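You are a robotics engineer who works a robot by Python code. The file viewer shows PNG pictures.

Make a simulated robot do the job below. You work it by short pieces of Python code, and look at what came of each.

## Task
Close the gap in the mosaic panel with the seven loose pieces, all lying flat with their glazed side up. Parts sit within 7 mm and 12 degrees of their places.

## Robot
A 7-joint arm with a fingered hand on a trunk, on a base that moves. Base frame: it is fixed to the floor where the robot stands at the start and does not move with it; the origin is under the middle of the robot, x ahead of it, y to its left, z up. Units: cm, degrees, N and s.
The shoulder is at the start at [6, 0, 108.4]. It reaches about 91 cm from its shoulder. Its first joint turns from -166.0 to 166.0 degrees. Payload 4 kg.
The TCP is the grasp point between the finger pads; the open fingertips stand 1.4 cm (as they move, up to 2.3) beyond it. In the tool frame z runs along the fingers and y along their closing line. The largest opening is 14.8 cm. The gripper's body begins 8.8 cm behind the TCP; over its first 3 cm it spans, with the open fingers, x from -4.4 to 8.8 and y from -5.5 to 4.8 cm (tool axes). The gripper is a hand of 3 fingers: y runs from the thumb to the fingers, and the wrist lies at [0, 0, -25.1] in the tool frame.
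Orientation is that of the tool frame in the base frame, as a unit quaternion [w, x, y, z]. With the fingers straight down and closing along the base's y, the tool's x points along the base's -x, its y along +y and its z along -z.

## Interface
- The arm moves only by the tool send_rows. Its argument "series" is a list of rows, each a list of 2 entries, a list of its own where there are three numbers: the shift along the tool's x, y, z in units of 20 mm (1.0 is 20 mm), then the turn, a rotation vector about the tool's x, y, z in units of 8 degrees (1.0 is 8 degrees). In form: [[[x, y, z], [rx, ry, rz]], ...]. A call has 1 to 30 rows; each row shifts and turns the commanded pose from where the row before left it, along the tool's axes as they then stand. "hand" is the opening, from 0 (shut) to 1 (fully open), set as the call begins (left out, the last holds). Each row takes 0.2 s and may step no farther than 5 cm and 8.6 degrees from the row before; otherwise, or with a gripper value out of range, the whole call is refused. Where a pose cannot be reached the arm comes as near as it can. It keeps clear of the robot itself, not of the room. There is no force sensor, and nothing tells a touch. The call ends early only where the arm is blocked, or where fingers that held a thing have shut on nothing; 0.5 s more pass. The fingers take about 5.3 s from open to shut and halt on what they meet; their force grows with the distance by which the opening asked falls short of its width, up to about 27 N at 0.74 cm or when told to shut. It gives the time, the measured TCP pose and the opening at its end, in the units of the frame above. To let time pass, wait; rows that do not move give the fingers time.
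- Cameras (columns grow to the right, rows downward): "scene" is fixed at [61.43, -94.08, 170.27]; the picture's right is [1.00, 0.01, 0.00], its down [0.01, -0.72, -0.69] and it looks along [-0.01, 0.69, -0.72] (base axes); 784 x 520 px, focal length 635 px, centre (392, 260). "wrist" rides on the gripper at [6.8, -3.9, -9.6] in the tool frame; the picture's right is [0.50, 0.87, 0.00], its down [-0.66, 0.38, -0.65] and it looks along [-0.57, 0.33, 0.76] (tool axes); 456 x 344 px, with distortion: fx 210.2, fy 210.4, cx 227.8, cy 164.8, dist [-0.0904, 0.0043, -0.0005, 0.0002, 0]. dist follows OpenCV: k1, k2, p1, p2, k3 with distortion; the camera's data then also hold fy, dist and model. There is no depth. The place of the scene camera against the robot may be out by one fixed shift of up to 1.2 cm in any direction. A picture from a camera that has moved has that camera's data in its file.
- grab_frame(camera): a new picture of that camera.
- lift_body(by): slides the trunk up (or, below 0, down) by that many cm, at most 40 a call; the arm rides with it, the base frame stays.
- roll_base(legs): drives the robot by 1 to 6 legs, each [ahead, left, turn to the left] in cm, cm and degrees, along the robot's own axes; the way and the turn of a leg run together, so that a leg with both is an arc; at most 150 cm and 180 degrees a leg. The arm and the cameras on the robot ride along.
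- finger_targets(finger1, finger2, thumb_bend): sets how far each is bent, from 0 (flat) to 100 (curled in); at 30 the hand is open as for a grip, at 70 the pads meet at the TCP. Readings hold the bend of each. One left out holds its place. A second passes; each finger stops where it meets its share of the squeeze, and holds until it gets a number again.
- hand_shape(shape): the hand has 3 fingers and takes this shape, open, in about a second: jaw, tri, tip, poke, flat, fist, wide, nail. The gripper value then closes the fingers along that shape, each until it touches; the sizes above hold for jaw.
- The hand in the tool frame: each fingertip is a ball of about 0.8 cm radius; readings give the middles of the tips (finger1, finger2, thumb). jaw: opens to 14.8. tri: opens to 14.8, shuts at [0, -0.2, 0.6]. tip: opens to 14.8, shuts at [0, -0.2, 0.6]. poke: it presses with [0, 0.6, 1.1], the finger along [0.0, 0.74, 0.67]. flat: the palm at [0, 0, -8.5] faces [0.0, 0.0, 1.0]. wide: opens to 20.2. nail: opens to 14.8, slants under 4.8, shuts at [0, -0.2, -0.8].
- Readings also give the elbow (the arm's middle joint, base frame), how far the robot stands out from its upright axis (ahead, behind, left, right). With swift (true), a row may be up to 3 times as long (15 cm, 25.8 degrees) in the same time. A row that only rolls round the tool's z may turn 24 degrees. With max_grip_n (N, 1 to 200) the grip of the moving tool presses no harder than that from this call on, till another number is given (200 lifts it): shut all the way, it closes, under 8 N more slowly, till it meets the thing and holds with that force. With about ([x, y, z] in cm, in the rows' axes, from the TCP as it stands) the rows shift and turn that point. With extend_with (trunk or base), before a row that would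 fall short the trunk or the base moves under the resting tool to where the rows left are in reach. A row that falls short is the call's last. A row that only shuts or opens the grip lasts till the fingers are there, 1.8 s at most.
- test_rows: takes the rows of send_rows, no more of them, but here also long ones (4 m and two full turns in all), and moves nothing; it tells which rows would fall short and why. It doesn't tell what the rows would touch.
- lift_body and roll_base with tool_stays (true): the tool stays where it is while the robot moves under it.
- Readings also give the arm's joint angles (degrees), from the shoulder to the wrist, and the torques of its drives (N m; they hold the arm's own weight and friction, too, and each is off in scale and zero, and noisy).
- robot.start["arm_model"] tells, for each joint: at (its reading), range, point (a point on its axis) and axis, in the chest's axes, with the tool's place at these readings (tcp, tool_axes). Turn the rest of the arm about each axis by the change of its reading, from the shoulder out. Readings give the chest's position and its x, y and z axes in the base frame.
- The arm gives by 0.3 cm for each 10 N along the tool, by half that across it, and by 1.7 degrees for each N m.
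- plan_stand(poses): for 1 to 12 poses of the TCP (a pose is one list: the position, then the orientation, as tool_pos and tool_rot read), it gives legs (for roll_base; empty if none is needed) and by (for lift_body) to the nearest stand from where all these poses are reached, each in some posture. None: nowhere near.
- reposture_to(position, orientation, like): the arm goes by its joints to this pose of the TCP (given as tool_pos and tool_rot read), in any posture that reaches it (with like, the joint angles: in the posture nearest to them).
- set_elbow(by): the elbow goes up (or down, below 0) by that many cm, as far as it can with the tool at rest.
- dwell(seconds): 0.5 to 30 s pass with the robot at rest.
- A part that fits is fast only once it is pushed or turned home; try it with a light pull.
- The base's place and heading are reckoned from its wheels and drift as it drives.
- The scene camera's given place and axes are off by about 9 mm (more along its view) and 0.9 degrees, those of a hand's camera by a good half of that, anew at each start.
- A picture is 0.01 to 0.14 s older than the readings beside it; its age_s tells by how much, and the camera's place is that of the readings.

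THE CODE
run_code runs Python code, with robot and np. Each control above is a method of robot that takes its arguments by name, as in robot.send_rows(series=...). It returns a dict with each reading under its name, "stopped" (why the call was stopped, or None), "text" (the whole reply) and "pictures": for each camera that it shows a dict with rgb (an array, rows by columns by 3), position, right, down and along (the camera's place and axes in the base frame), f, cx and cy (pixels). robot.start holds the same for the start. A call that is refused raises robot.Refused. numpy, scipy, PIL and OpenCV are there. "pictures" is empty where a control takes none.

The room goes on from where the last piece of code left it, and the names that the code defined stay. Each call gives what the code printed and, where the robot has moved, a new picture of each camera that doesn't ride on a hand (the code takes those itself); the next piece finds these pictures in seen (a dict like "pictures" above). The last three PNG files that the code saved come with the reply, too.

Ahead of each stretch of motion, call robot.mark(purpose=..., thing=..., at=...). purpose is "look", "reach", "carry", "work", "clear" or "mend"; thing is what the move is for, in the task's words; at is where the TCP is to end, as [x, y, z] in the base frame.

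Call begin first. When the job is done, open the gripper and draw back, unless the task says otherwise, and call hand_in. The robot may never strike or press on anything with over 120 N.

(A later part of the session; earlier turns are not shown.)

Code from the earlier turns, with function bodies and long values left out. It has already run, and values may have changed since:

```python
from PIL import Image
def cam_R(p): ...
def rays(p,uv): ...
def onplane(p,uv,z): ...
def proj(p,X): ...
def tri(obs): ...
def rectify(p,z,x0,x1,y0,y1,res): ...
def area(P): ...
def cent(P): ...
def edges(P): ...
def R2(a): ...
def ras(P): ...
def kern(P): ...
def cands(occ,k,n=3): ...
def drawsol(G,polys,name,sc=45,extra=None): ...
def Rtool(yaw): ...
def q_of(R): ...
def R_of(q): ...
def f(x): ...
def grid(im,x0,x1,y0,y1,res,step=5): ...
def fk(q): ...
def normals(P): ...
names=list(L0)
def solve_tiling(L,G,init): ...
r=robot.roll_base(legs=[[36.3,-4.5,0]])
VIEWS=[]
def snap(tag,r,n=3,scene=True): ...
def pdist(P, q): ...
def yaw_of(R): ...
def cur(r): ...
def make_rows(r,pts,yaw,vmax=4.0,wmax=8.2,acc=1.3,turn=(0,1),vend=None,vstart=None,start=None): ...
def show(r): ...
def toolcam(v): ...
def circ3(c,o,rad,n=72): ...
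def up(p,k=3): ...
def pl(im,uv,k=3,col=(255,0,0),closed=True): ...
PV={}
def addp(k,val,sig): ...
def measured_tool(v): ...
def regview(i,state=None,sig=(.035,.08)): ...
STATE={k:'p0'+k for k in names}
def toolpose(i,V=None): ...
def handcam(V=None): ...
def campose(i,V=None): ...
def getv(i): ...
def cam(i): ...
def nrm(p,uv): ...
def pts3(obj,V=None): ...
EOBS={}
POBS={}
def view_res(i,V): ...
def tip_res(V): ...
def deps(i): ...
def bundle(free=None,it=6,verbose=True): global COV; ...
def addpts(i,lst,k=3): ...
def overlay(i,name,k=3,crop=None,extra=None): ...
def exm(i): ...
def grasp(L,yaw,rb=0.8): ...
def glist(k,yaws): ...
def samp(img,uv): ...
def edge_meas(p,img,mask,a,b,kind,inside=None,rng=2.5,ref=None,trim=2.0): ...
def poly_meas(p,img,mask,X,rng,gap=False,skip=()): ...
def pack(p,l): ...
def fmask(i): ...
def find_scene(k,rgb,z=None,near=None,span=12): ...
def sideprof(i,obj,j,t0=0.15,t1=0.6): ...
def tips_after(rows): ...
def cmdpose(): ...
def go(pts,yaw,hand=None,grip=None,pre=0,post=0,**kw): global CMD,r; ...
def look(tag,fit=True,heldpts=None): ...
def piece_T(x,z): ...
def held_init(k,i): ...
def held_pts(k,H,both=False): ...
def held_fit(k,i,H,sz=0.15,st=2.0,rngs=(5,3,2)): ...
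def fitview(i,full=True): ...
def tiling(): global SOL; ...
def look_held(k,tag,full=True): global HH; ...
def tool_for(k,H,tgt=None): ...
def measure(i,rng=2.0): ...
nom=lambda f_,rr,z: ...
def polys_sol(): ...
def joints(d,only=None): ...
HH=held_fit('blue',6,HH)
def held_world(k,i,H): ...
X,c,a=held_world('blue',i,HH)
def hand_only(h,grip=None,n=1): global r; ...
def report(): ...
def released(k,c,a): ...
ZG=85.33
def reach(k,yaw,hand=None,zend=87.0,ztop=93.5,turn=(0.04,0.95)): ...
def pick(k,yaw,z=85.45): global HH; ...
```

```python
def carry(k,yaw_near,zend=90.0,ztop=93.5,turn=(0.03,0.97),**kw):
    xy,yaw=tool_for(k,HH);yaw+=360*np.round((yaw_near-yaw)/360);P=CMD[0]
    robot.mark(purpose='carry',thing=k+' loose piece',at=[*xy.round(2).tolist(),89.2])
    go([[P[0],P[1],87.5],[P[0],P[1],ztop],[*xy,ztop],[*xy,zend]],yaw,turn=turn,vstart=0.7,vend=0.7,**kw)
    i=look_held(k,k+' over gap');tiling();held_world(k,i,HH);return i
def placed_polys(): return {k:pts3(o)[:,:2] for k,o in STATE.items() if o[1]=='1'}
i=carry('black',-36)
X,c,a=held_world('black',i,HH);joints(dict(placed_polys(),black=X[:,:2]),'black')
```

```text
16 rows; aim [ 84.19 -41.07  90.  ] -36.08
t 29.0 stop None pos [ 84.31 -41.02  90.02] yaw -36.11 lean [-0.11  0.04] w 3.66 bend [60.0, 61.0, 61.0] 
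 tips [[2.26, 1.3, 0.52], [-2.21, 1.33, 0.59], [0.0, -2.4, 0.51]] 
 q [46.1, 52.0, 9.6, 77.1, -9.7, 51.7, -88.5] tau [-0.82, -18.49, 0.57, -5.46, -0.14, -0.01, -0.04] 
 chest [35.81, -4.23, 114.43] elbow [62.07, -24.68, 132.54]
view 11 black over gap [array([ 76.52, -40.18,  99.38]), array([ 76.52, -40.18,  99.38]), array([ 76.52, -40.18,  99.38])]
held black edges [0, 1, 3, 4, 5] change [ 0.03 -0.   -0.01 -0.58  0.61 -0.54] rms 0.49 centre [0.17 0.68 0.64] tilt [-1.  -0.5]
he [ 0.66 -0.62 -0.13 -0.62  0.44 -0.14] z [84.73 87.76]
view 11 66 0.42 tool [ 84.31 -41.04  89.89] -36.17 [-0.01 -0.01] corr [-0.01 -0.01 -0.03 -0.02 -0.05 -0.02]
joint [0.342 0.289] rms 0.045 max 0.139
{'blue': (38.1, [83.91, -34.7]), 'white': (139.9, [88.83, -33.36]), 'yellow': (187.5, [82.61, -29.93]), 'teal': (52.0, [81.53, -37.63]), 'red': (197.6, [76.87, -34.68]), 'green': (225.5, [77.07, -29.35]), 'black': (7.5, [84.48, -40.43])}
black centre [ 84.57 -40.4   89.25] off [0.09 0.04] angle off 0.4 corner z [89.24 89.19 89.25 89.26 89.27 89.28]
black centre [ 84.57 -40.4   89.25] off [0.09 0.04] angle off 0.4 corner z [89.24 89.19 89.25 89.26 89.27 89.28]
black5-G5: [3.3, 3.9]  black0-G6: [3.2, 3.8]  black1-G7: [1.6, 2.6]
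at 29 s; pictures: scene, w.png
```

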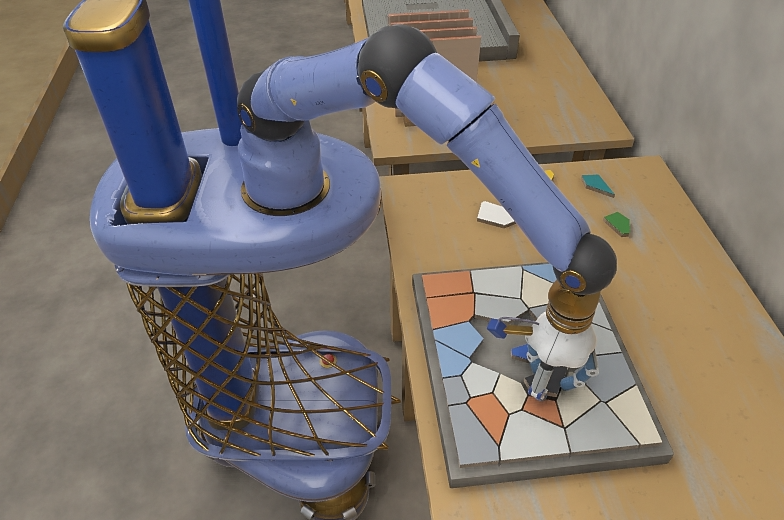

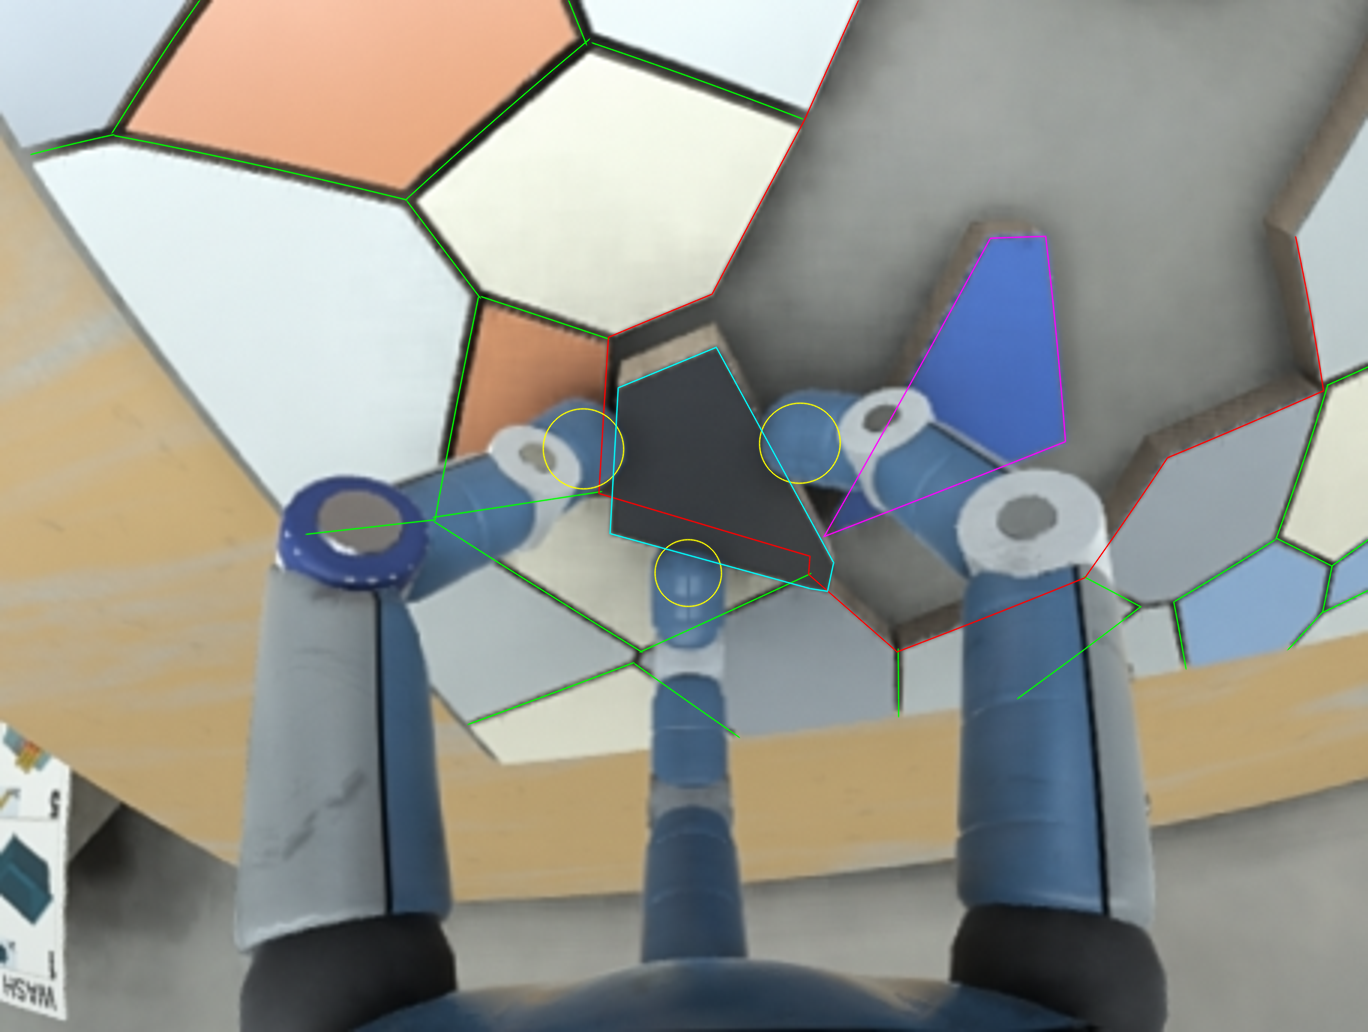

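```python
def lower(k,zact=89.2,bias=(0,0),gain=0.8):
    global X,c,a
    i=len(VIEWS)-1;P,R=toolpose(i);X,c,a=held_world(k,i,HH)
    d=SOL[k][1]+bias-c[:2];da=(np.degrees(SOL[k][0])-a+180)%360-180
    go([np.r_[CMD[0][:2]+gain*d,CMD[0][2]+zact-P[2]]],CMD[2]+da,vstart=0.3,vend=0.2)
    i=look_held(k,k+' down');X,c,a=held_world(k,i,HH);joints(dict(placed_polys(),**{k:X[:,:2]}),k);return i
i=lower('black',bias=(0,-0.02))
```

```text
black centre [ 84.57 -40.4   89.25] off [0.09 0.04] angle off 0.4 corner z [89.24 89.19 89.25 89.26 89.27 89.28]
4 rows; aim [ 84.12 -41.11  89.31] -36.51
t 30.1 stop None pos [ 84.2  -41.12  89.41] yaw -36.62 lean [-0.07 -0.22] w 3.7 bend [60.0, 61.0, 61.0] 
 tips [[2.26, 1.3, 0.52], [-2.21, 1.33, 0.59], [0.0, -2.4, 0.51]] 
 q [46.1, 52.4, 9.3, 77.4, -9.8, 50.9, -88.0] tau [-0.47, -15.96, 0.44, -4.99, -0.08, 0.05, -0.04] 
 chest [35.8, -4.22, 114.43] elbow [61.92, -24.76, 132.11]
view 12 black down [array([ 76.42, -40.21,  98.9 ]), array([ 76.42, -40.21,  98.9 ]), array([ 76.42, -40.21,  98.9 ])]
held black edges [0, 1, 3, 4, 5] change [ 0.04  0.01 -0.06 -0.1   0.64 -0.38] rms 0.88 centre [0.21 0.68 0.58] tilt [-1.7 -0.6]
he [ 0.66 -0.62 -0.14 -0.62  0.44 -0.13] z [84.73 87.76]
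view 12 64 0.4 tool [ 84.2  -41.09  89.35] -36.68 [-0.01 -0.18] corr [-0.02  0.05 -0.02  0.02 -0.03 -0.05]
black centre [ 84.43 -40.42  88.77] off [-0.05  0.01] angle off 0.3 corner z [88.78 88.7  88.76 88.77 88.79 88.83]
black5-G5: [2.0, 2.5]  black0-G6: [2.8, 3.3]  black1-G7: [2.8, 3.6]
at 30 s; pictures: scene, w.png
```

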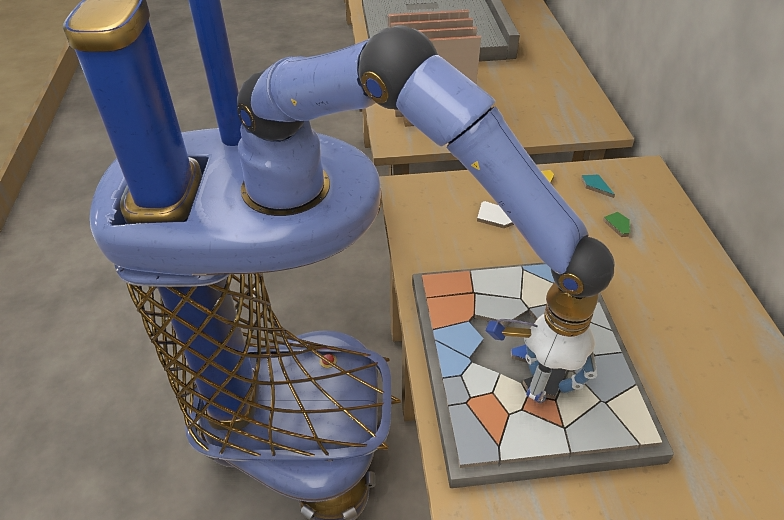

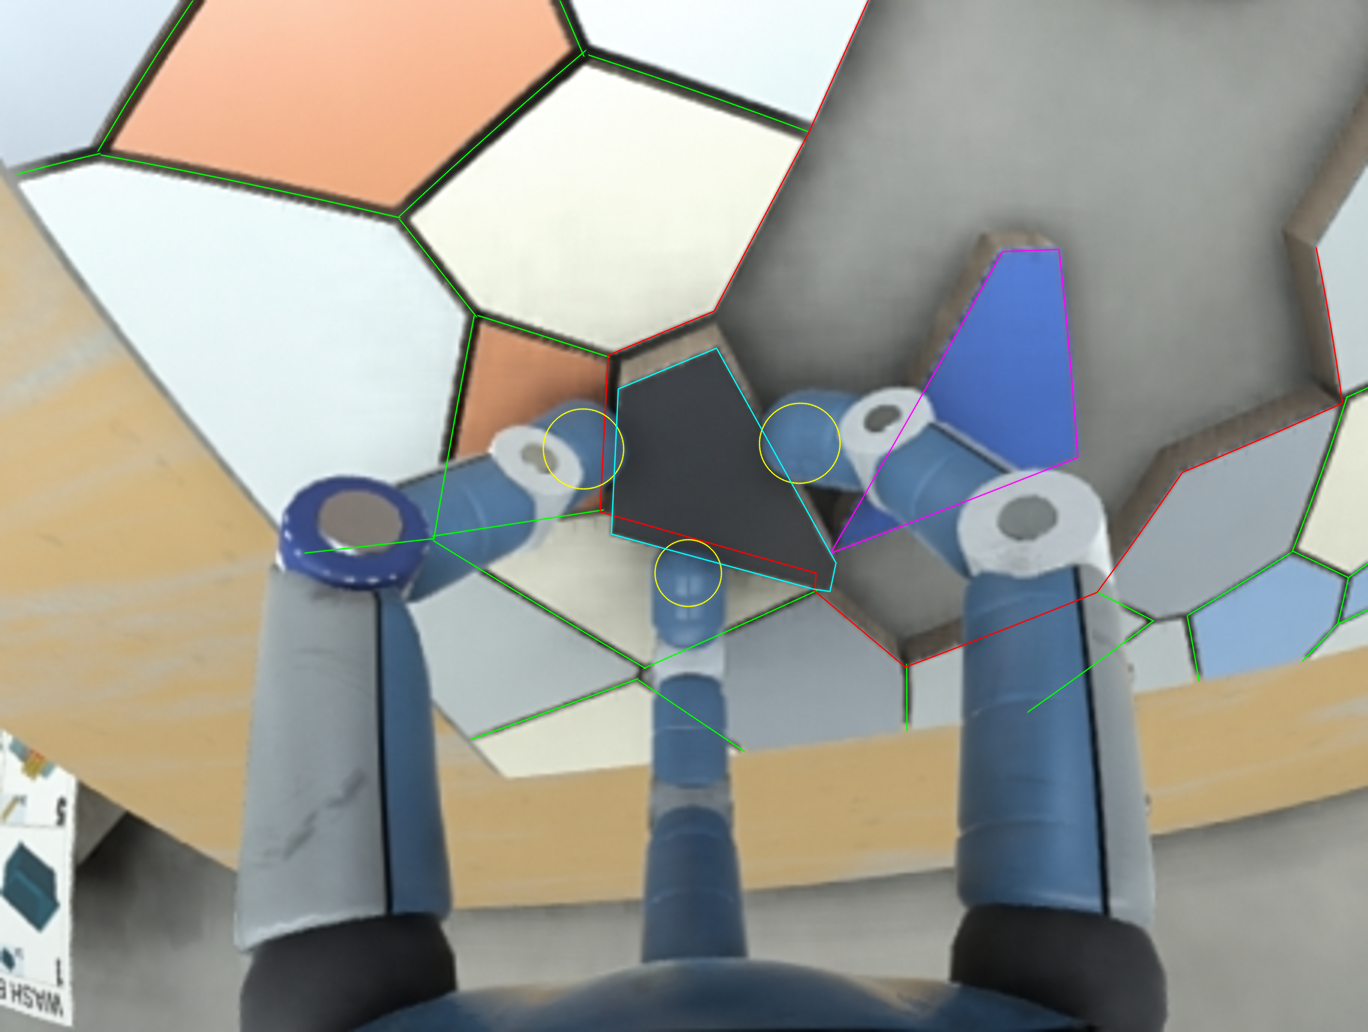

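```python
robot.mark(purpose='clear',thing='black loose piece',at=CMD[0].round(2).tolist())
hand_only(0.385)
i=released('black',c,a);joints(placed_polys(),'black')
glist('teal',range(-40,-26,2))
```

```text
t 31.6 stop None pos [ 84.24 -41.12  89.43] yaw -36.58 lean [ 0.29 -0.22] w 6.13 bend [56.0, 54.0, 52.0] 
 tips [[3.03, 1.77, 0.62], [-3.27, 1.95, 0.48], [-0.02, -3.99, 0.58]] 
 q [46.2, 52.3, 9.4, 77.5, -9.7, 50.6, -88.1] tau [0.6, -15.13, 0.29, -4.38, -0.21, 0.46, -0.1] 
 chest [35.78, -4.22, 114.43] elbow [61.92, -24.76, 132.11]
view 13 released black [array([ 76.39, -40.3 ,  98.8 ]), array([ 76.39, -40.3 ,  98.8 ]), array([ 76.39, -40.3 ,  98.8 ])]
he [ 0.67 -0.62 -0.14 -0.62  0.44 -0.12] z [84.73 87.76]
view 13 76 0.77 tool [ 84.22 -41.1   89.37] -36.67 [ 0.24 -0.17] corr [-0.01  0.08  0.02 -0.02 -0.01 -0.04]
joint [0.343 0.292] rms 0.044 max 0.139
{'blue': (38.1, [83.91, -34.72]), 'white': (139.9, [88.84, -33.37]), 'yellow': (187.5, [82.61, -29.95]), 'teal': (52.0, [81.53, -37.65]), 'red': (197.6, [76.87, -34.7]), 'green': (225.5, [77.07, -29.37]), 'black': (7.6, [84.48, -40.44])}
blue off mm [-0.6  0.7] deg 0.2
black off mm [-3.1  1.6] deg 2.4
dz [0.00291716]
black5-G5: [-0.2, 0.5]  black0-G6: [2.7, 4.6]  black1-G7: [5.2, 8.0]  
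   -40 [104.22  12.49] 3.0 [-18.  26.   9.] 7.2 [2, 1, 0] 0.43
   -38 [104.17  12.52] 2.99 [-20.  24.   7.] 4.4 [2, 1, 0] 0.47
   -36 [104.12  12.56] 2.99 [-22.  22.   5.] 1.6 [2, 1, 0] 0.51
   -34 [104.07  12.6 ] 2.99 [-24.  20.   3.] 1.1 [2, 1, 0] 0.56
   -32 [104.02  12.64] 2.99 [-26.  18.   1.] 3.9 [2, 1, 0] 0.6
   -30 [103.97  12.68] 3.0 [-28.  16.  -1.] 6.7 [2, 1, 0] 0.5
   -28 [103.92  12.72] 3.01 [-30.  14.  -3.] 9.4 [2, 1, 0] 0.35
at 32 s; pictures: scene, w.png
```

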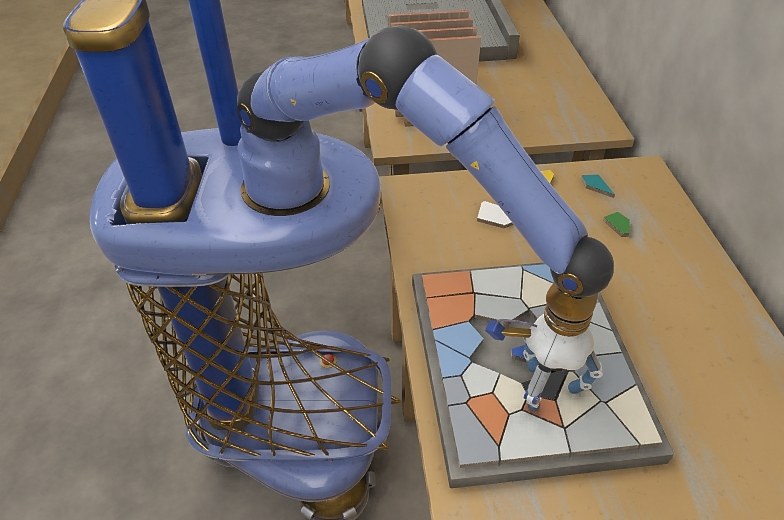

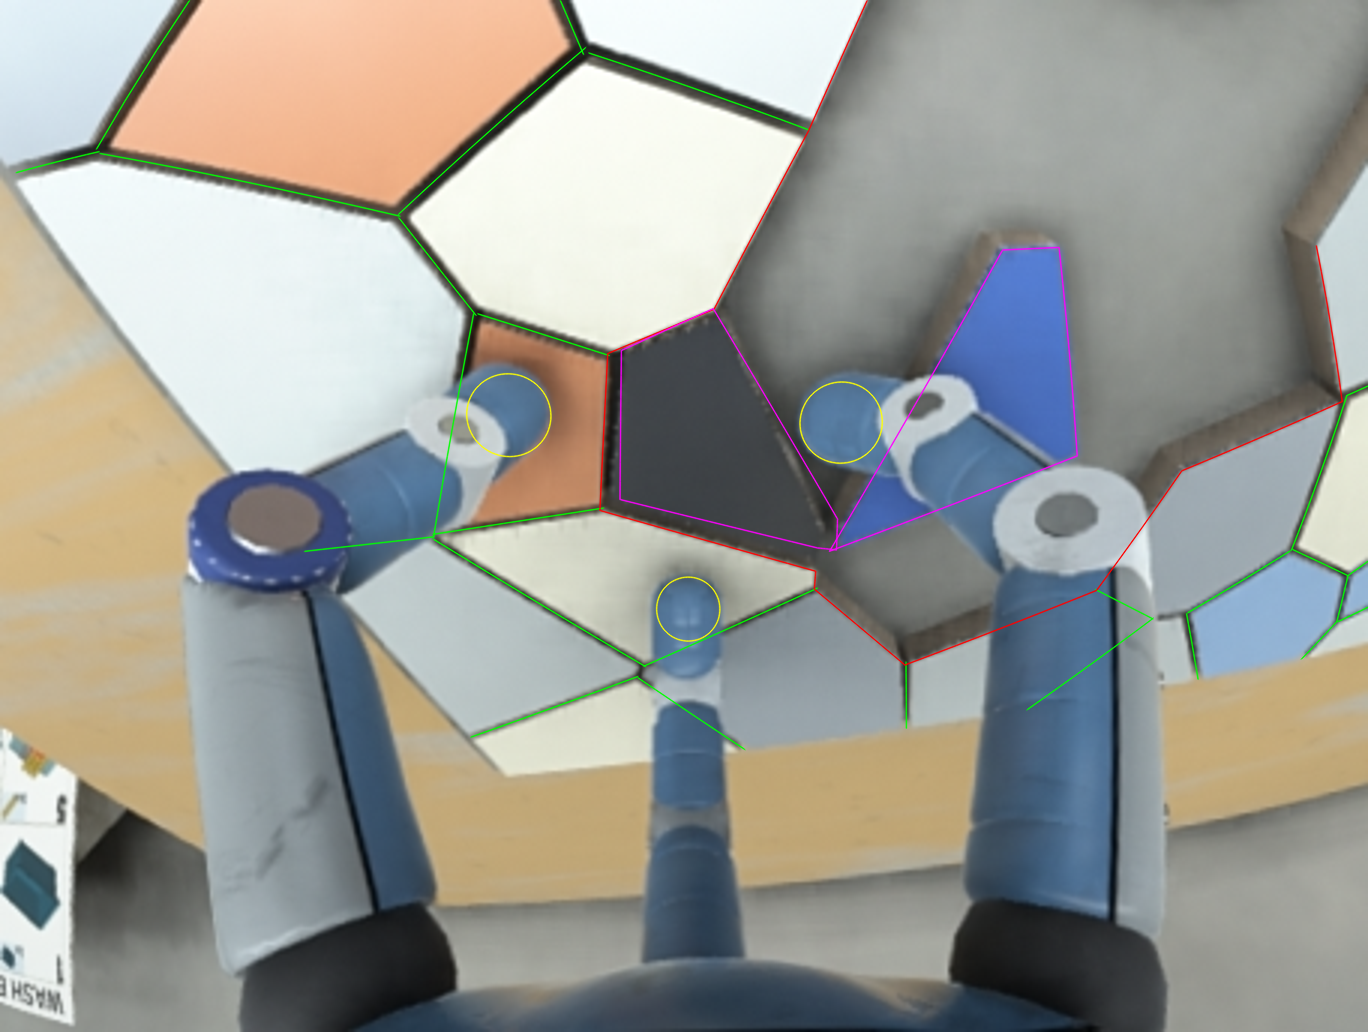

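```python
def zoom(i,box,k=8,gain=None,polys=(),name='a.png'):
    p=cam(i);im=up(p,k)
    if gain: im=np.clip((im.astype(float)-gain[0])*gain[1],0,255).astype(np.uint8)
    raw=im.copy()
    for Xp,col in polys:
        for j in range(len(Xp)): pl(im,proj(p,np.linspace(Xp[j],Xp[(j+1)%len(Xp)],6)),k,col,False)
    cr=lambda m:m[box[2]*k:box[3]*k,box[0]*k:box[1]*k]
    Image.fromarray(np.hstack([cr(raw),cr(im)])).save(name)
top3=lambda P:np.c_[P,np.full(len(P),PV['z'][1])]
zoom(13,(190,290,95,205),gain=(20,3),polys=[(top3(polys_sol()['black']),(255,0,0))])
P,R=toolpose(12)
zoom(12,(190,290,95,205),gain=(20,2),polys=[(P+R.apply(held_pts('black',VIEWS[10]['H'])),(255,0,0))],name='b.png')
for j in range(3,14): print(j,VIEWS[j]['tag'],toolpose(j)[0].round(2),VIEWS[j]['r']['joint torques'])
```

```text
3 at blue [67.72 -6.02 85.41] [0.26, -8.51, 0.21, -1.07, -0.03, 0.05, -0.07]
4 grip blue [67.46 -6.08 85.43] [-0.79, -7.58, 0.3, -2.7, -0.01, -0.8, -0.02]
5 lift blue [67.69 -5.97 87.13] [-0.44, -8.66, 0.16, -2.56, -0.04, 0.01, -0.08]
6 blue over gap [ 83.99 -34.61  90.1 ] [-0.43, -17.35, 0.73, -5.11, -0.1, -0.06, -0.02]
7 blue down [ 84.09 -34.54  88.39] [-0.73, -17.08, 0.71, -4.92, -0.05, -0.08, -0.05]
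8 released blue [ 84.11 -34.54  88.4 ] [-0.31, -16.42, 1.09, -4.96, -0.05, 0.04, -0.07]
9 over black [78.22 -9.45 86.9 ] [-0.15, -12.73, 0.35, -3.0, -0.09, -0.07, -0.06]
10 grip black [78.15 -9.45 85.36] [-0.33, -12.45, 0.07, -2.76, -0.13, 0.07, -0.04]
11 black over gap [ 84.31 -41.07  89.89] [-0.82, -18.49, 0.57, -5.46, -0.14, -0.01, -0.04]
12 black down [ 84.2  -41.11  89.35] [-0.47, -15.96, 0.44, -4.99, -0.08, 0.05, -0.04]
13 released black [ 84.22 -41.1   89.37] [0.6, -15.13, 0.29, -4.38, -0.21, 0.46, -0.1]
at 32 s; pictures: a.png, b.png
```

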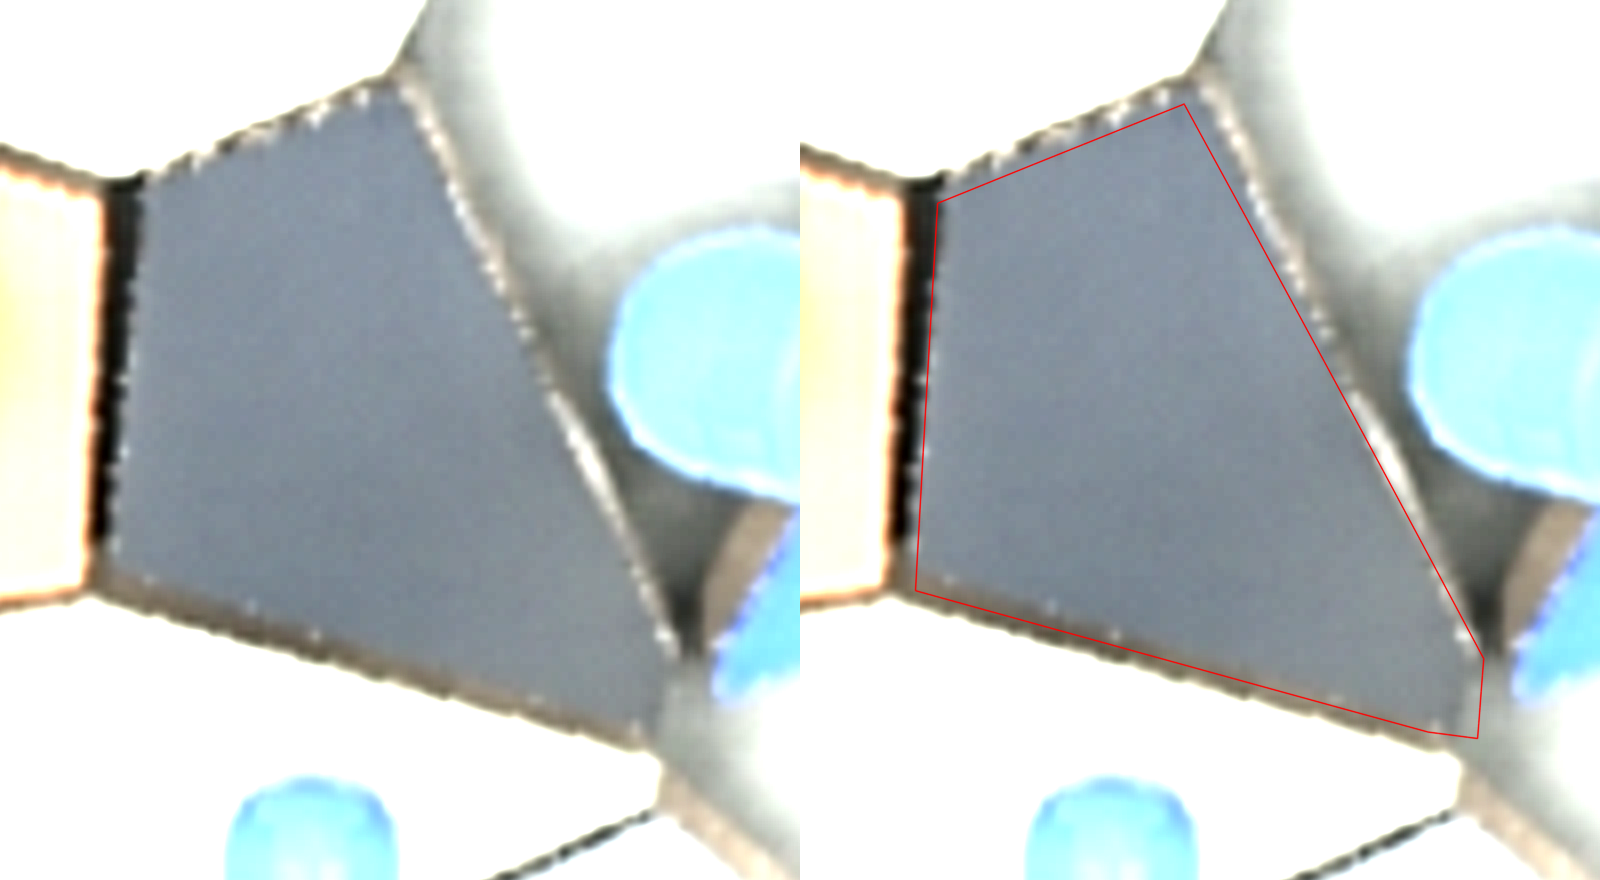

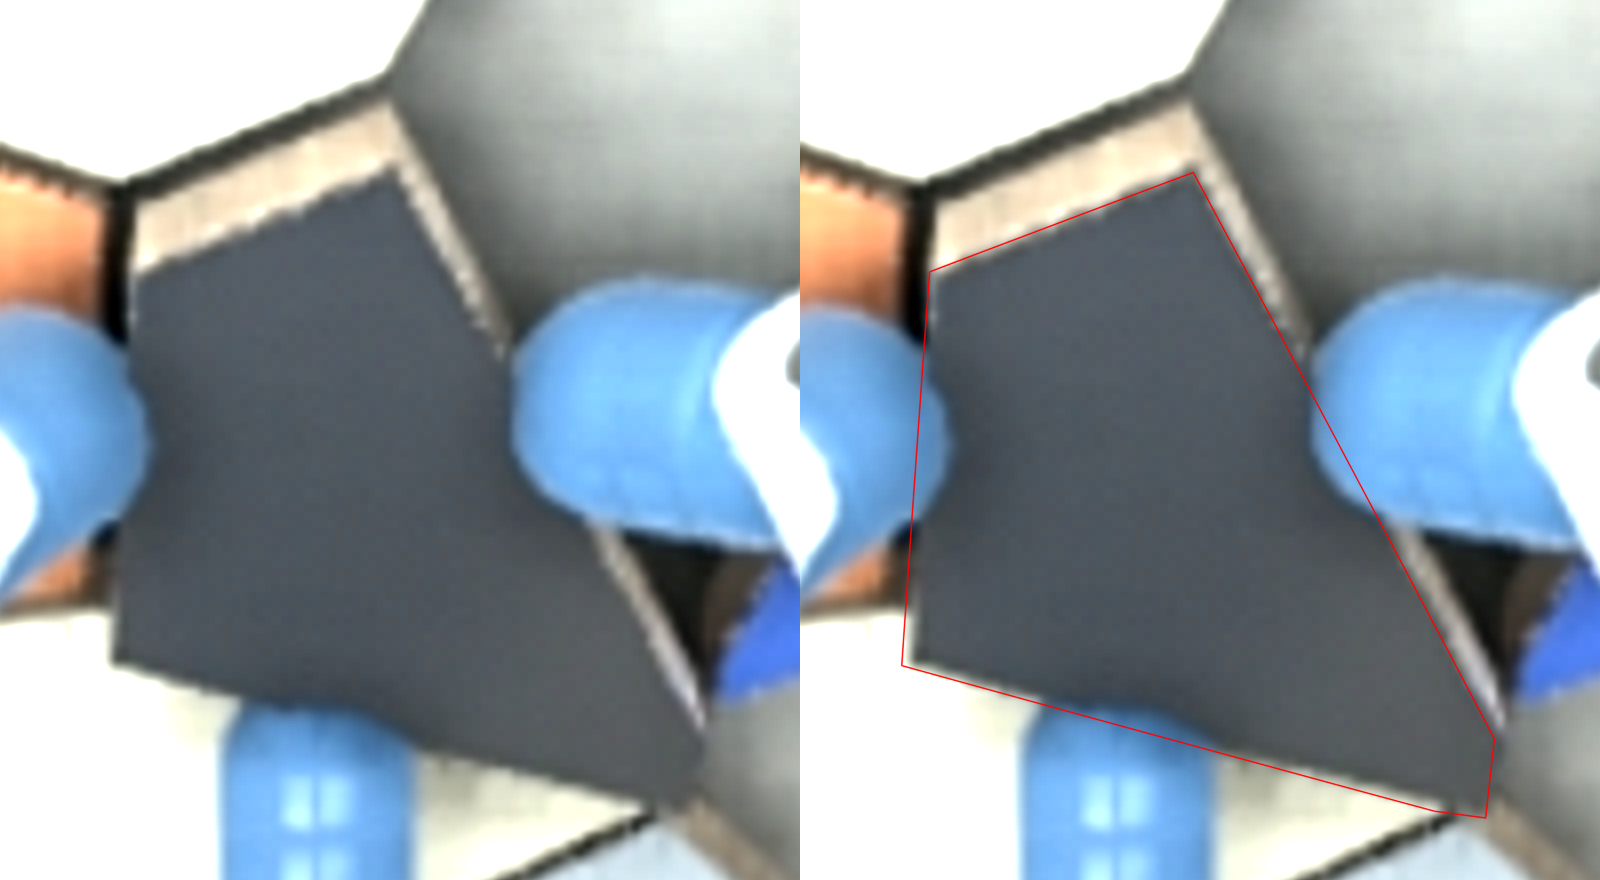

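```python
uv=(np.array([(146,185),(115,570),(655,738),(668,650),(398,86)])+0.5)/8-0.5+[190,95]
POBS[13]=[('p1black',j,n) for j,n in zip([0,1,3,4,5],nrm(VIEWS[13]['p'],uv))]
_measure=measure
def measure(i,rng=2.0):
    _measure(i,rng);EOBS[i].pop('p1black',None)
measure(13);bundle(it=3,verbose=False);tiling();report()
i=reach('teal',-35)
```

```text
joint [0.343 0.292] rms 0.044 max 0.139
{'blue': (38.1, [83.91, -34.72]), 'white': (139.9, [88.84, -33.37]), 'yellow': (187.5, [82.61, -29.95]), 'teal': (52.0, [81.53, -37.65]), 'red': (197.6, [76.87, -34.7]), 'green': (225.5, [77.07, -29.37]), 'black': (7.6, [84.48, -40.46])}
blue off mm [-0.6  0.7] deg 0.3
black off mm [-1.2 -0. ] deg -2.1
21 rows; aim [104.09  12.58  87.  ] -35
t 36.3 stop None pos [104.09  12.71  87.04] yaw -35.17 lean [-0.29 -0.15] w 5.75 bend [55.0, 55.0, 54.0] 
 tips [[3.11, 1.83, 0.58], [-3.15, 1.82, 0.66], [0.05, -3.72, 0.65]] 
 q [-12.4, 73.4, 10.3, 38.6, -10.7, 68.9, -35.9] tau [-0.74, -21.07, 0.63, -6.3, 0.02, -0.03, -0.02] 
 chest [35.81, -4.21, 114.43] elbow [74.04, 3.03, 120.58]
view 14 over teal [array([96.4 , 13.32, 96.42]), array([96.4 , 13.32, 96.42]), array([96.4 , 13.32, 96.42])]
he [ 0.68 -0.63 -0.15 -0.63  0.44 -0.1 ] z [84.74 87.77]
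view 14 14 0.3 tool [104.09  12.63  86.87] -35.24 [-0.31 -0.08] corr [-0.05 -0.01 -0.06  0.04  0.03 -0.02]
edges seen [0 1 2 3]
   -41 [104.36  12.51] 2.99 [-16.  27.   9.] 17.2 [2, 1, 0] 0.52
   -39 [104.31  12.54] 2.98 [-18.  25.   7.] 5.5 [2, 1, 0] 0.56
   -37 [104.26  12.58] 2.97 [-20.  23.   5.] 2.8 [2, 1, 0] 0.6
   -35 [104.21  12.62] 2.97 [-22.  21.   3.] 0.0 [2, 1, 0] 0.65
   -33 [104.16  12.65] 2.97 [-24.  19.   1.] 2.8 [2, 1, 0] 0.69
   -31 [104.11  12.69] 2.98 [-26.  17.  -1.] 5.6 [2, 1, 0] 0.67
   -29 [104.06  12.73] 2.99 [-28.  15.  -3.] 8.3 [2, 1, 0] 0.52
at 36 s; pictures: scene, w.png
```

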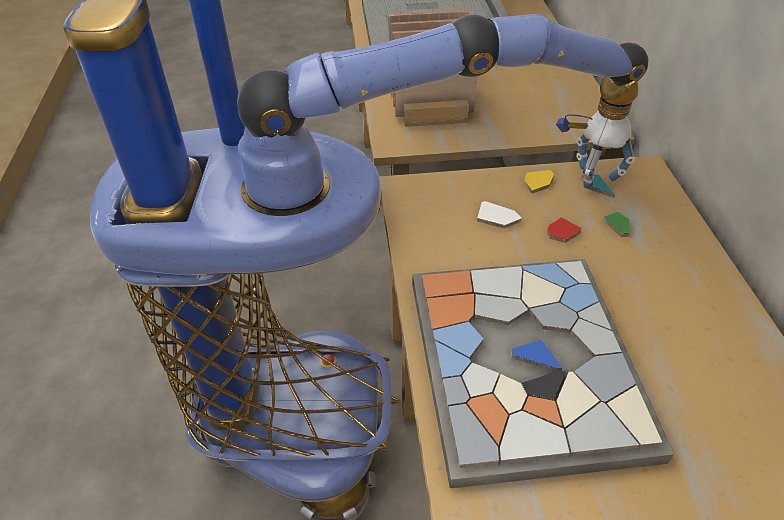

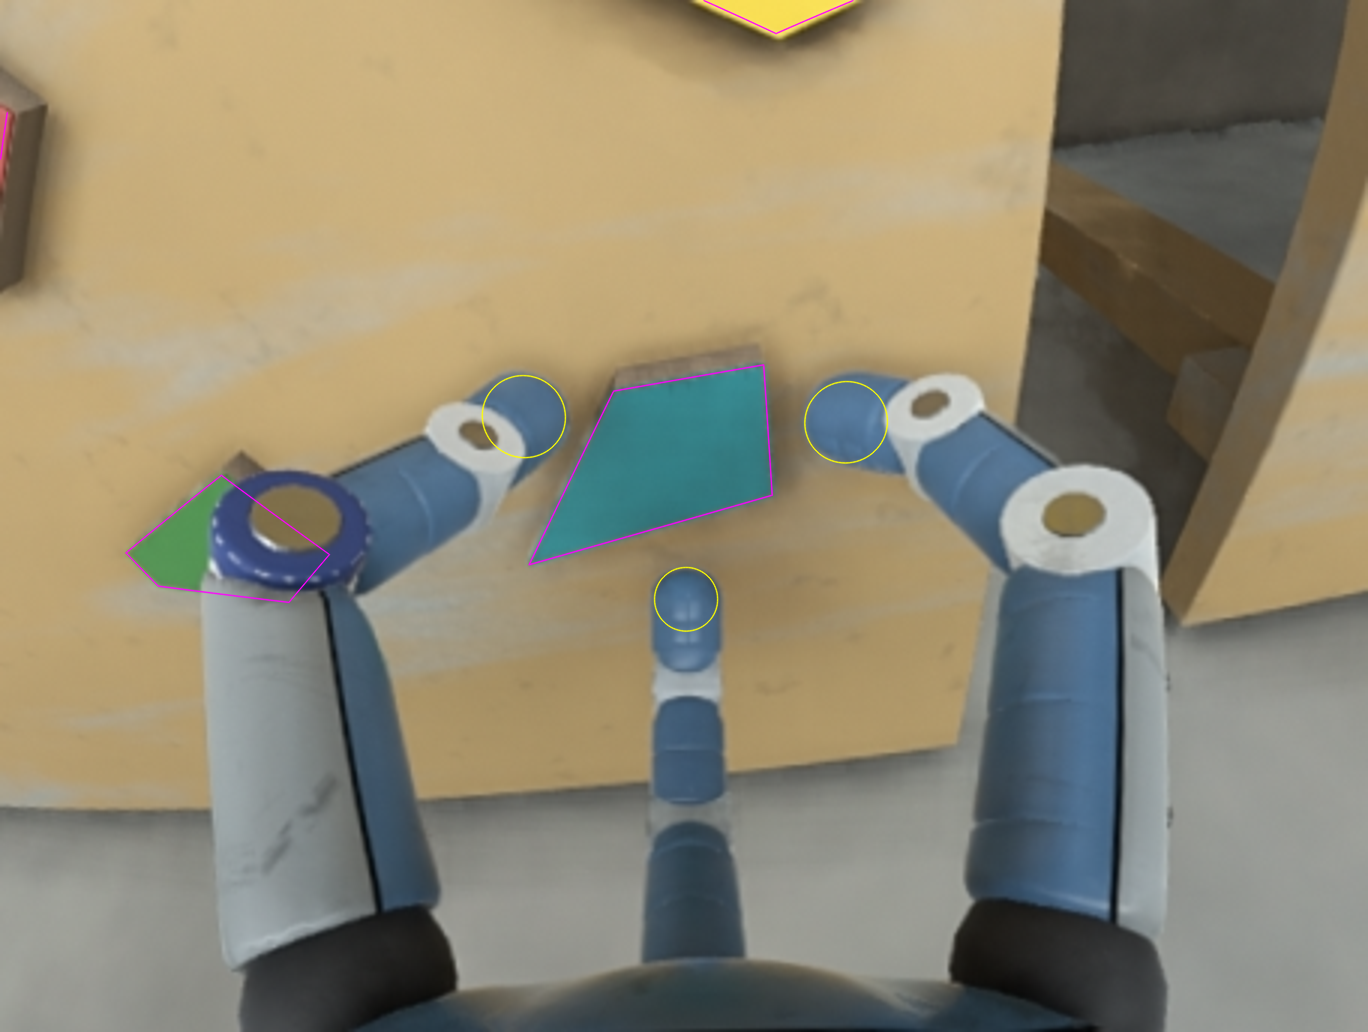

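```python
ZG=85.55
i=pick('teal',-35,z=85.58)
```

```text
4 rows; aim [104.21  12.62  85.58] -35
t 37.5 stop None pos [104.14  12.69  85.43] yaw -35.17 lean [-0.25 -0.04] w 5.75 bend [55.0, 55.0, 54.0] 
 tips [[3.11, 1.83, 0.58], [-3.15, 1.82, 0.66], [0.05, -3.72, 0.65]] 
 q [-12.6, 75.5, 10.2, 37.0, -10.7, 68.4, -36.0] tau [-0.25, -20.57, 0.62, -6.05, -0.07, -0.01, -0.09] 
 chest [35.81, -4.21, 114.43] elbow [74.52, 3.32, 119.19]
t 38.8 stop None pos [104.15  12.7   85.41] yaw -35.17 lean [-0.25 -0.04] w 4.1 bend [59.0, 60.0, 59.0] 
 tips [[2.39, 1.39, 0.46], [-2.34, 1.4, 0.51], [0.06, -2.79, 0.71]] 
 q [-12.6, 75.5, 10.2, 37.0, -10.7, 68.4, -36.0] tau [-0.18, -20.35, 0.65, -6.7, -0.01, 0.1, -0.09] 
 chest [35.82, -4.21, 114.42] elbow [74.52, 3.32, 119.19]
view 15 grip teal [array([96.45, 13.4 , 94.98]), array([96.45, 13.4 , 94.98]), array([96.45, 13.4 , 94.98])]
held teal edges [0, 1, 2, 3] change [ 0.08  0.12 -0.02 -0.27 -0.28  0.18] rms 0.42 centre [-0.74 -0.23  0.63] tilt [ 0.5 -0.5]
he [ 0.68 -0.63 -0.15 -0.63  0.44 -0.09] z [84.74 87.77]
view 15 8 0.34 tool [104.2   12.68  85.39] -35.19 [-0.27 -0.08] corr [ 0.01  0.01 -0.    0.    0.    0.  ]
held teal edges [0, 1, 2, 3] change [ 0.07  0.14 -0.01 -0.28 -0.31  0.2 ] rms 0.4 centre [-0.74 -0.23  0.64] tilt [ 0.5 -0.5]
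joint [0.348 0.28 ] rms 0.038 max 0.125
{'blue': (37.9, [83.9, -34.7]), 'white': (139.9, [88.85, -33.37]), 'yellow': (187.3, [82.6, -29.93]), 'teal': (51.8, [81.53, -37.65]), 'red': (197.6, [76.85, -34.71]), 'green': (225.4, [77.05, -29.36]), 'black': (7.2, [84.46, -40.48])}
(array([ 80.74809192, -37.66344122]), np.float64(17.911182217239634))
at 39 s; pictures: scene, w.png
```

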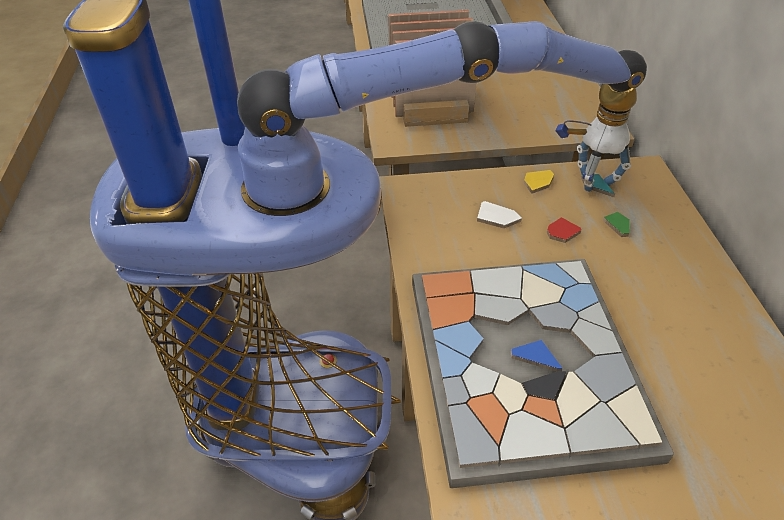

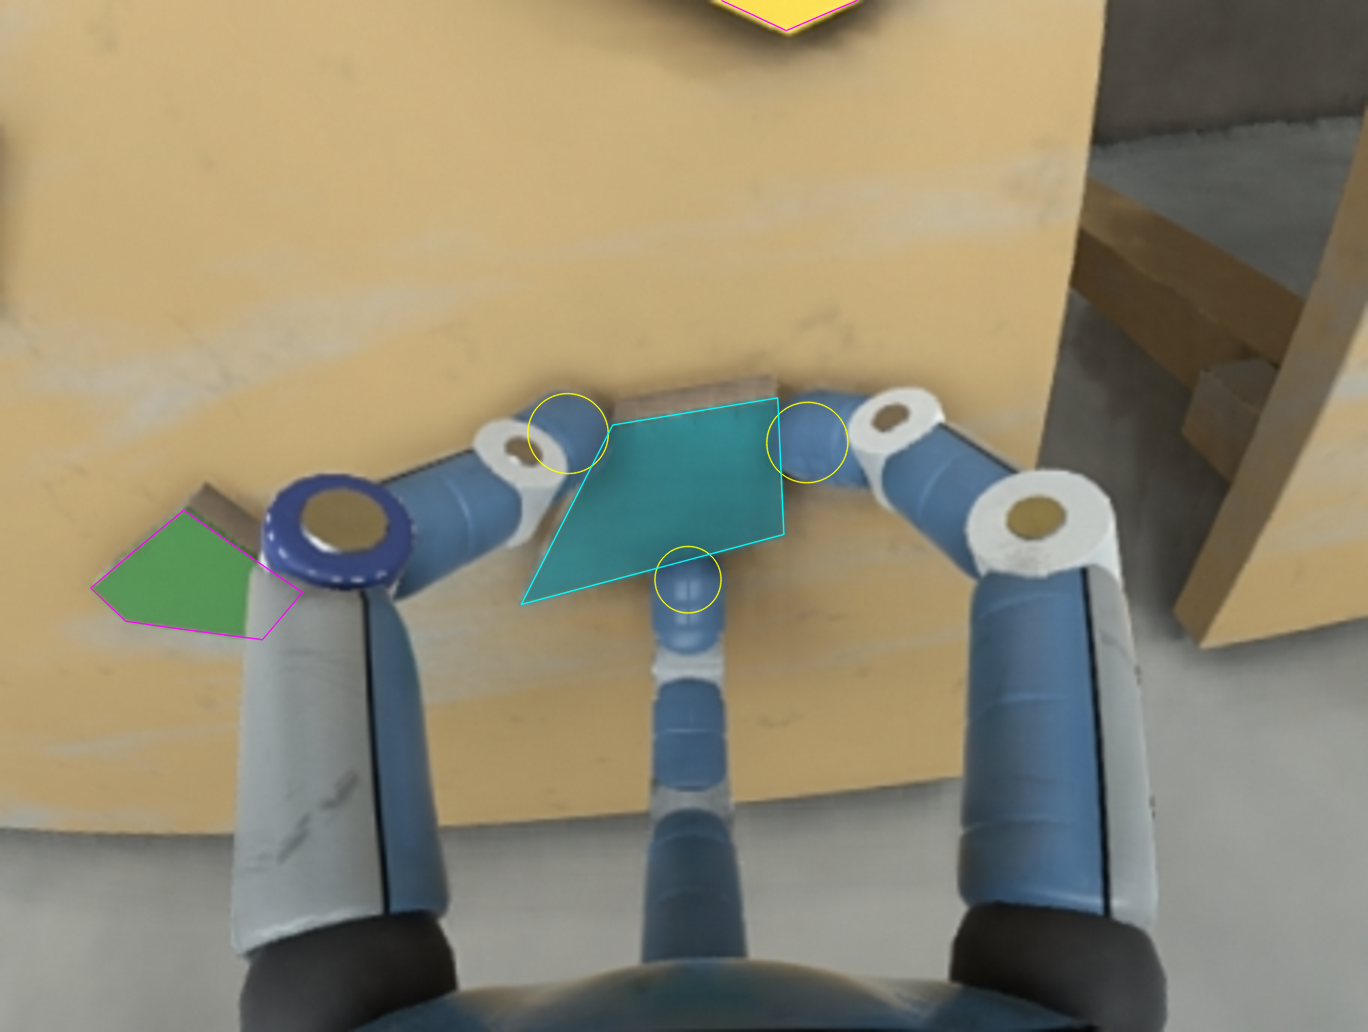

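```python
i=carry('teal',18,zend=90.3)
X,c,a=held_world('teal',i,HH);joints(dict(placed_polys(),teal=X[:,:2]),'teal');joints(dict(placed_polys(),teal=polys_sol()['teal']),'teal');report()
```

```text
22 rows; aim [ 80.75 -37.66  90.3 ] 17.91
t 43.5 stop None pos [ 80.68 -37.65  90.11] yaw 17.61 lean [-0.19 -0.26] w 4.06 bend [60.0, 60.0, 59.0] 
 tips [[2.39, 1.39, 0.46], [-2.38, 1.3, 0.48], [0.06, -2.79, 0.71]] 
 q [54.5, 46.2, 21.0, 91.7, -21.5, 46.1, -132.6] tau [-0.46, -17.02, 1.78, -5.04, -0.15, -0.03, -0.01] 
 chest [35.81, -4.24, 114.43] elbow [57.95, -25.27, 135.09]
view 16 teal over gap [array([ 75.49, -43.46,  99.6 ]), array([ 75.49, -43.46,  99.6 ]), array([ 75.49, -43.46,  99.6 ])]
held teal edges [0, 1, 2, 3] change [ 0.09 -0.16 -0.19 -0.69  0.31  0.93] rms 0.3 centre [-0.65 -0.39  0.45] tilt [ 0.2 -1.2]
he [ 0.69 -0.63 -0.16 -0.64  0.45 -0.09] z [84.76 87.78]
view 16 102 0.47 tool [ 80.73 -37.72  90.04] 17.65 [-0.32 -0.21] corr [ 0.   -0.04 -0.01  0.02  0.13  0.05]
joint [0.347 0.281] rms 0.037 max 0.122
{'blue': (37.9, [83.89, -34.69]), 'white': (139.9, [88.83, -33.37]), 'yellow': (187.3, [82.59, -29.92]), 'teal': (51.8, [81.51, -37.64]), 'red': (197.5, [76.83, -34.7]), 'green': (225.3, [77.03, -29.36]), 'black': (7.2, [84.44, -40.47])}
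teal centre [ 81.47 -37.89  89.59] off [-0.05 -0.25] angle off -1.2 corner z [89.56 89.55 89.65 89.61]
teal centre [ 81.47 -37.89  89.59] off [-0.05 -0.25] angle off -1.2 corner z [89.56 89.55 89.65 89.61]
teal3-G4: [1.0, 0.4]  teal1-blue0: [7.1, 5.5]  teal0-black4: [0.1, 0.8]  
teal3-G4: [2.7, 2.8]  teal1-blue0: [3.7, 3.5]  teal0-black4: [2.0, 3.9]  
blue off mm [-0.6  0.4] deg 0.4
black off mm [-1.1  0.1] deg -1.7
at 44 s; pictures: scene, w.png
```

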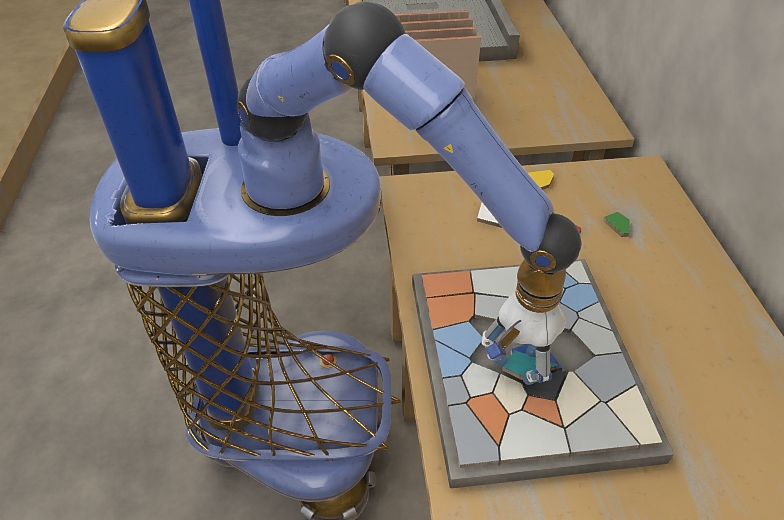

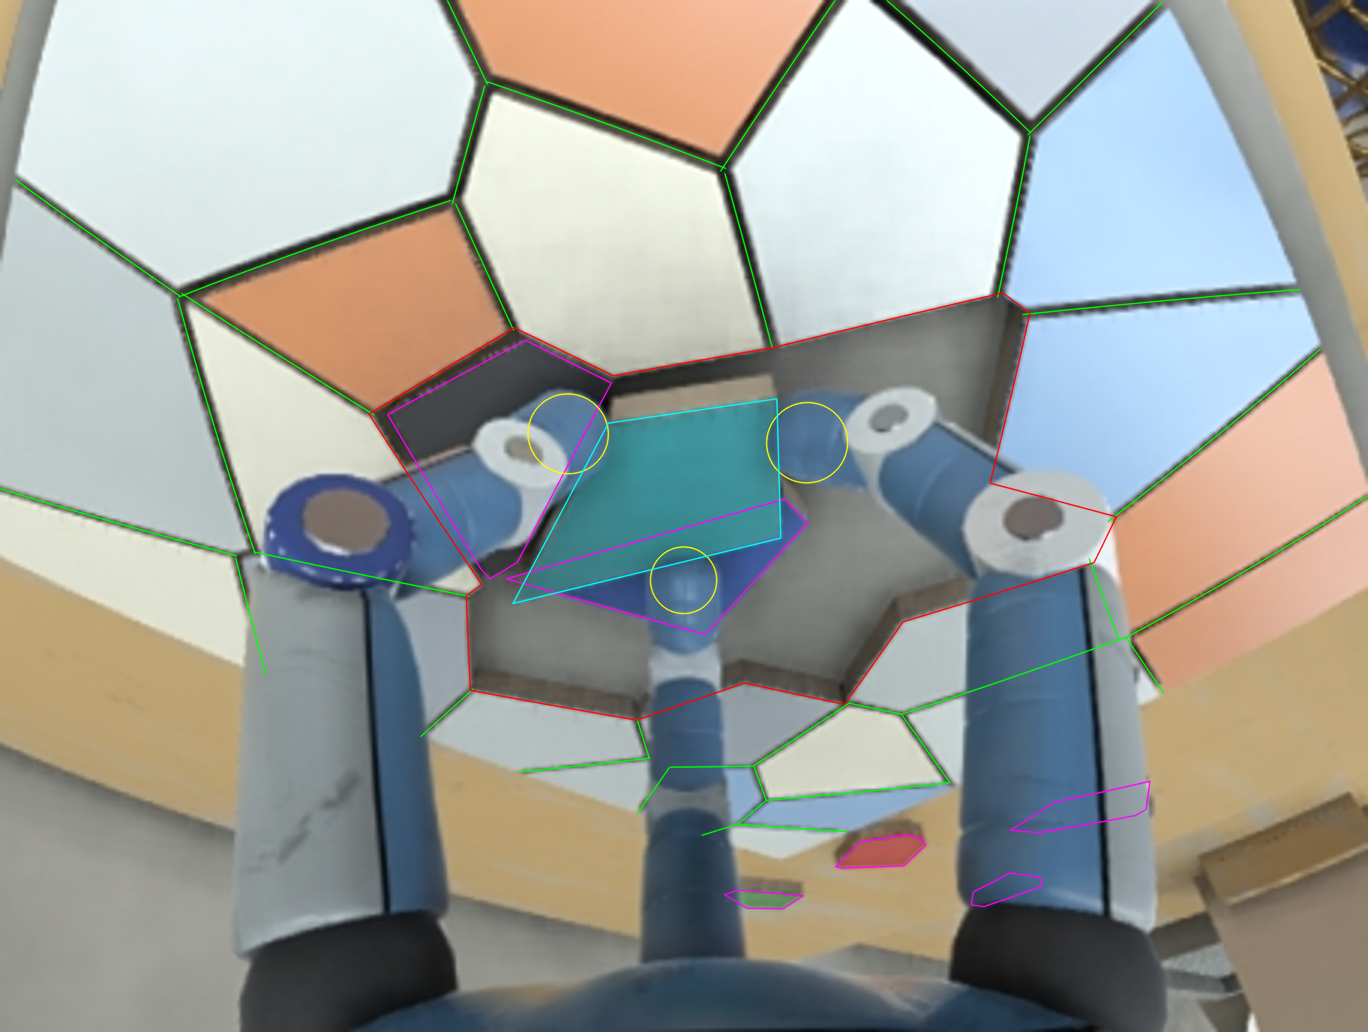

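```python
def zheld(i,k,H,name,box=(160,285,110,215),kk=6):
    P,R=toolpose(i);X=P+R.apply(held_pts(k,H,True));n=len(X)//2
    zoom(i,box,k=kk,gain=(10,1.4),polys=[(X[:n],(255,0,0)),(X[n:],(255,255,0))],name=name)
zheld(15,'teal',VIEWS[15]['H'],'a.png');zheld(16,'teal',VIEWS[15]['H'],'b.png')
H2=held_fit('teal',16,VIEWS[15]['H'],sz=0.03,st=1.0);zheld(16,'teal',H2,'c.png');held_world('teal',16,H2);
```

```text
held teal edges [0, 1, 2, 3] change [ 0.01 -0.07 -0.03 -0.65 -1.26  2.19] rms 0.48 centre [-0.73 -0.3   0.61] tilt [ 1.8 -1.1]
teal centre [ 81.51 -37.78  89.43] off [-0.   -0.14] angle off -2.5 corner z [89.36 89.51 89.46 89.35]
at 44 s; pictures: a.png, b.png, c.png
```

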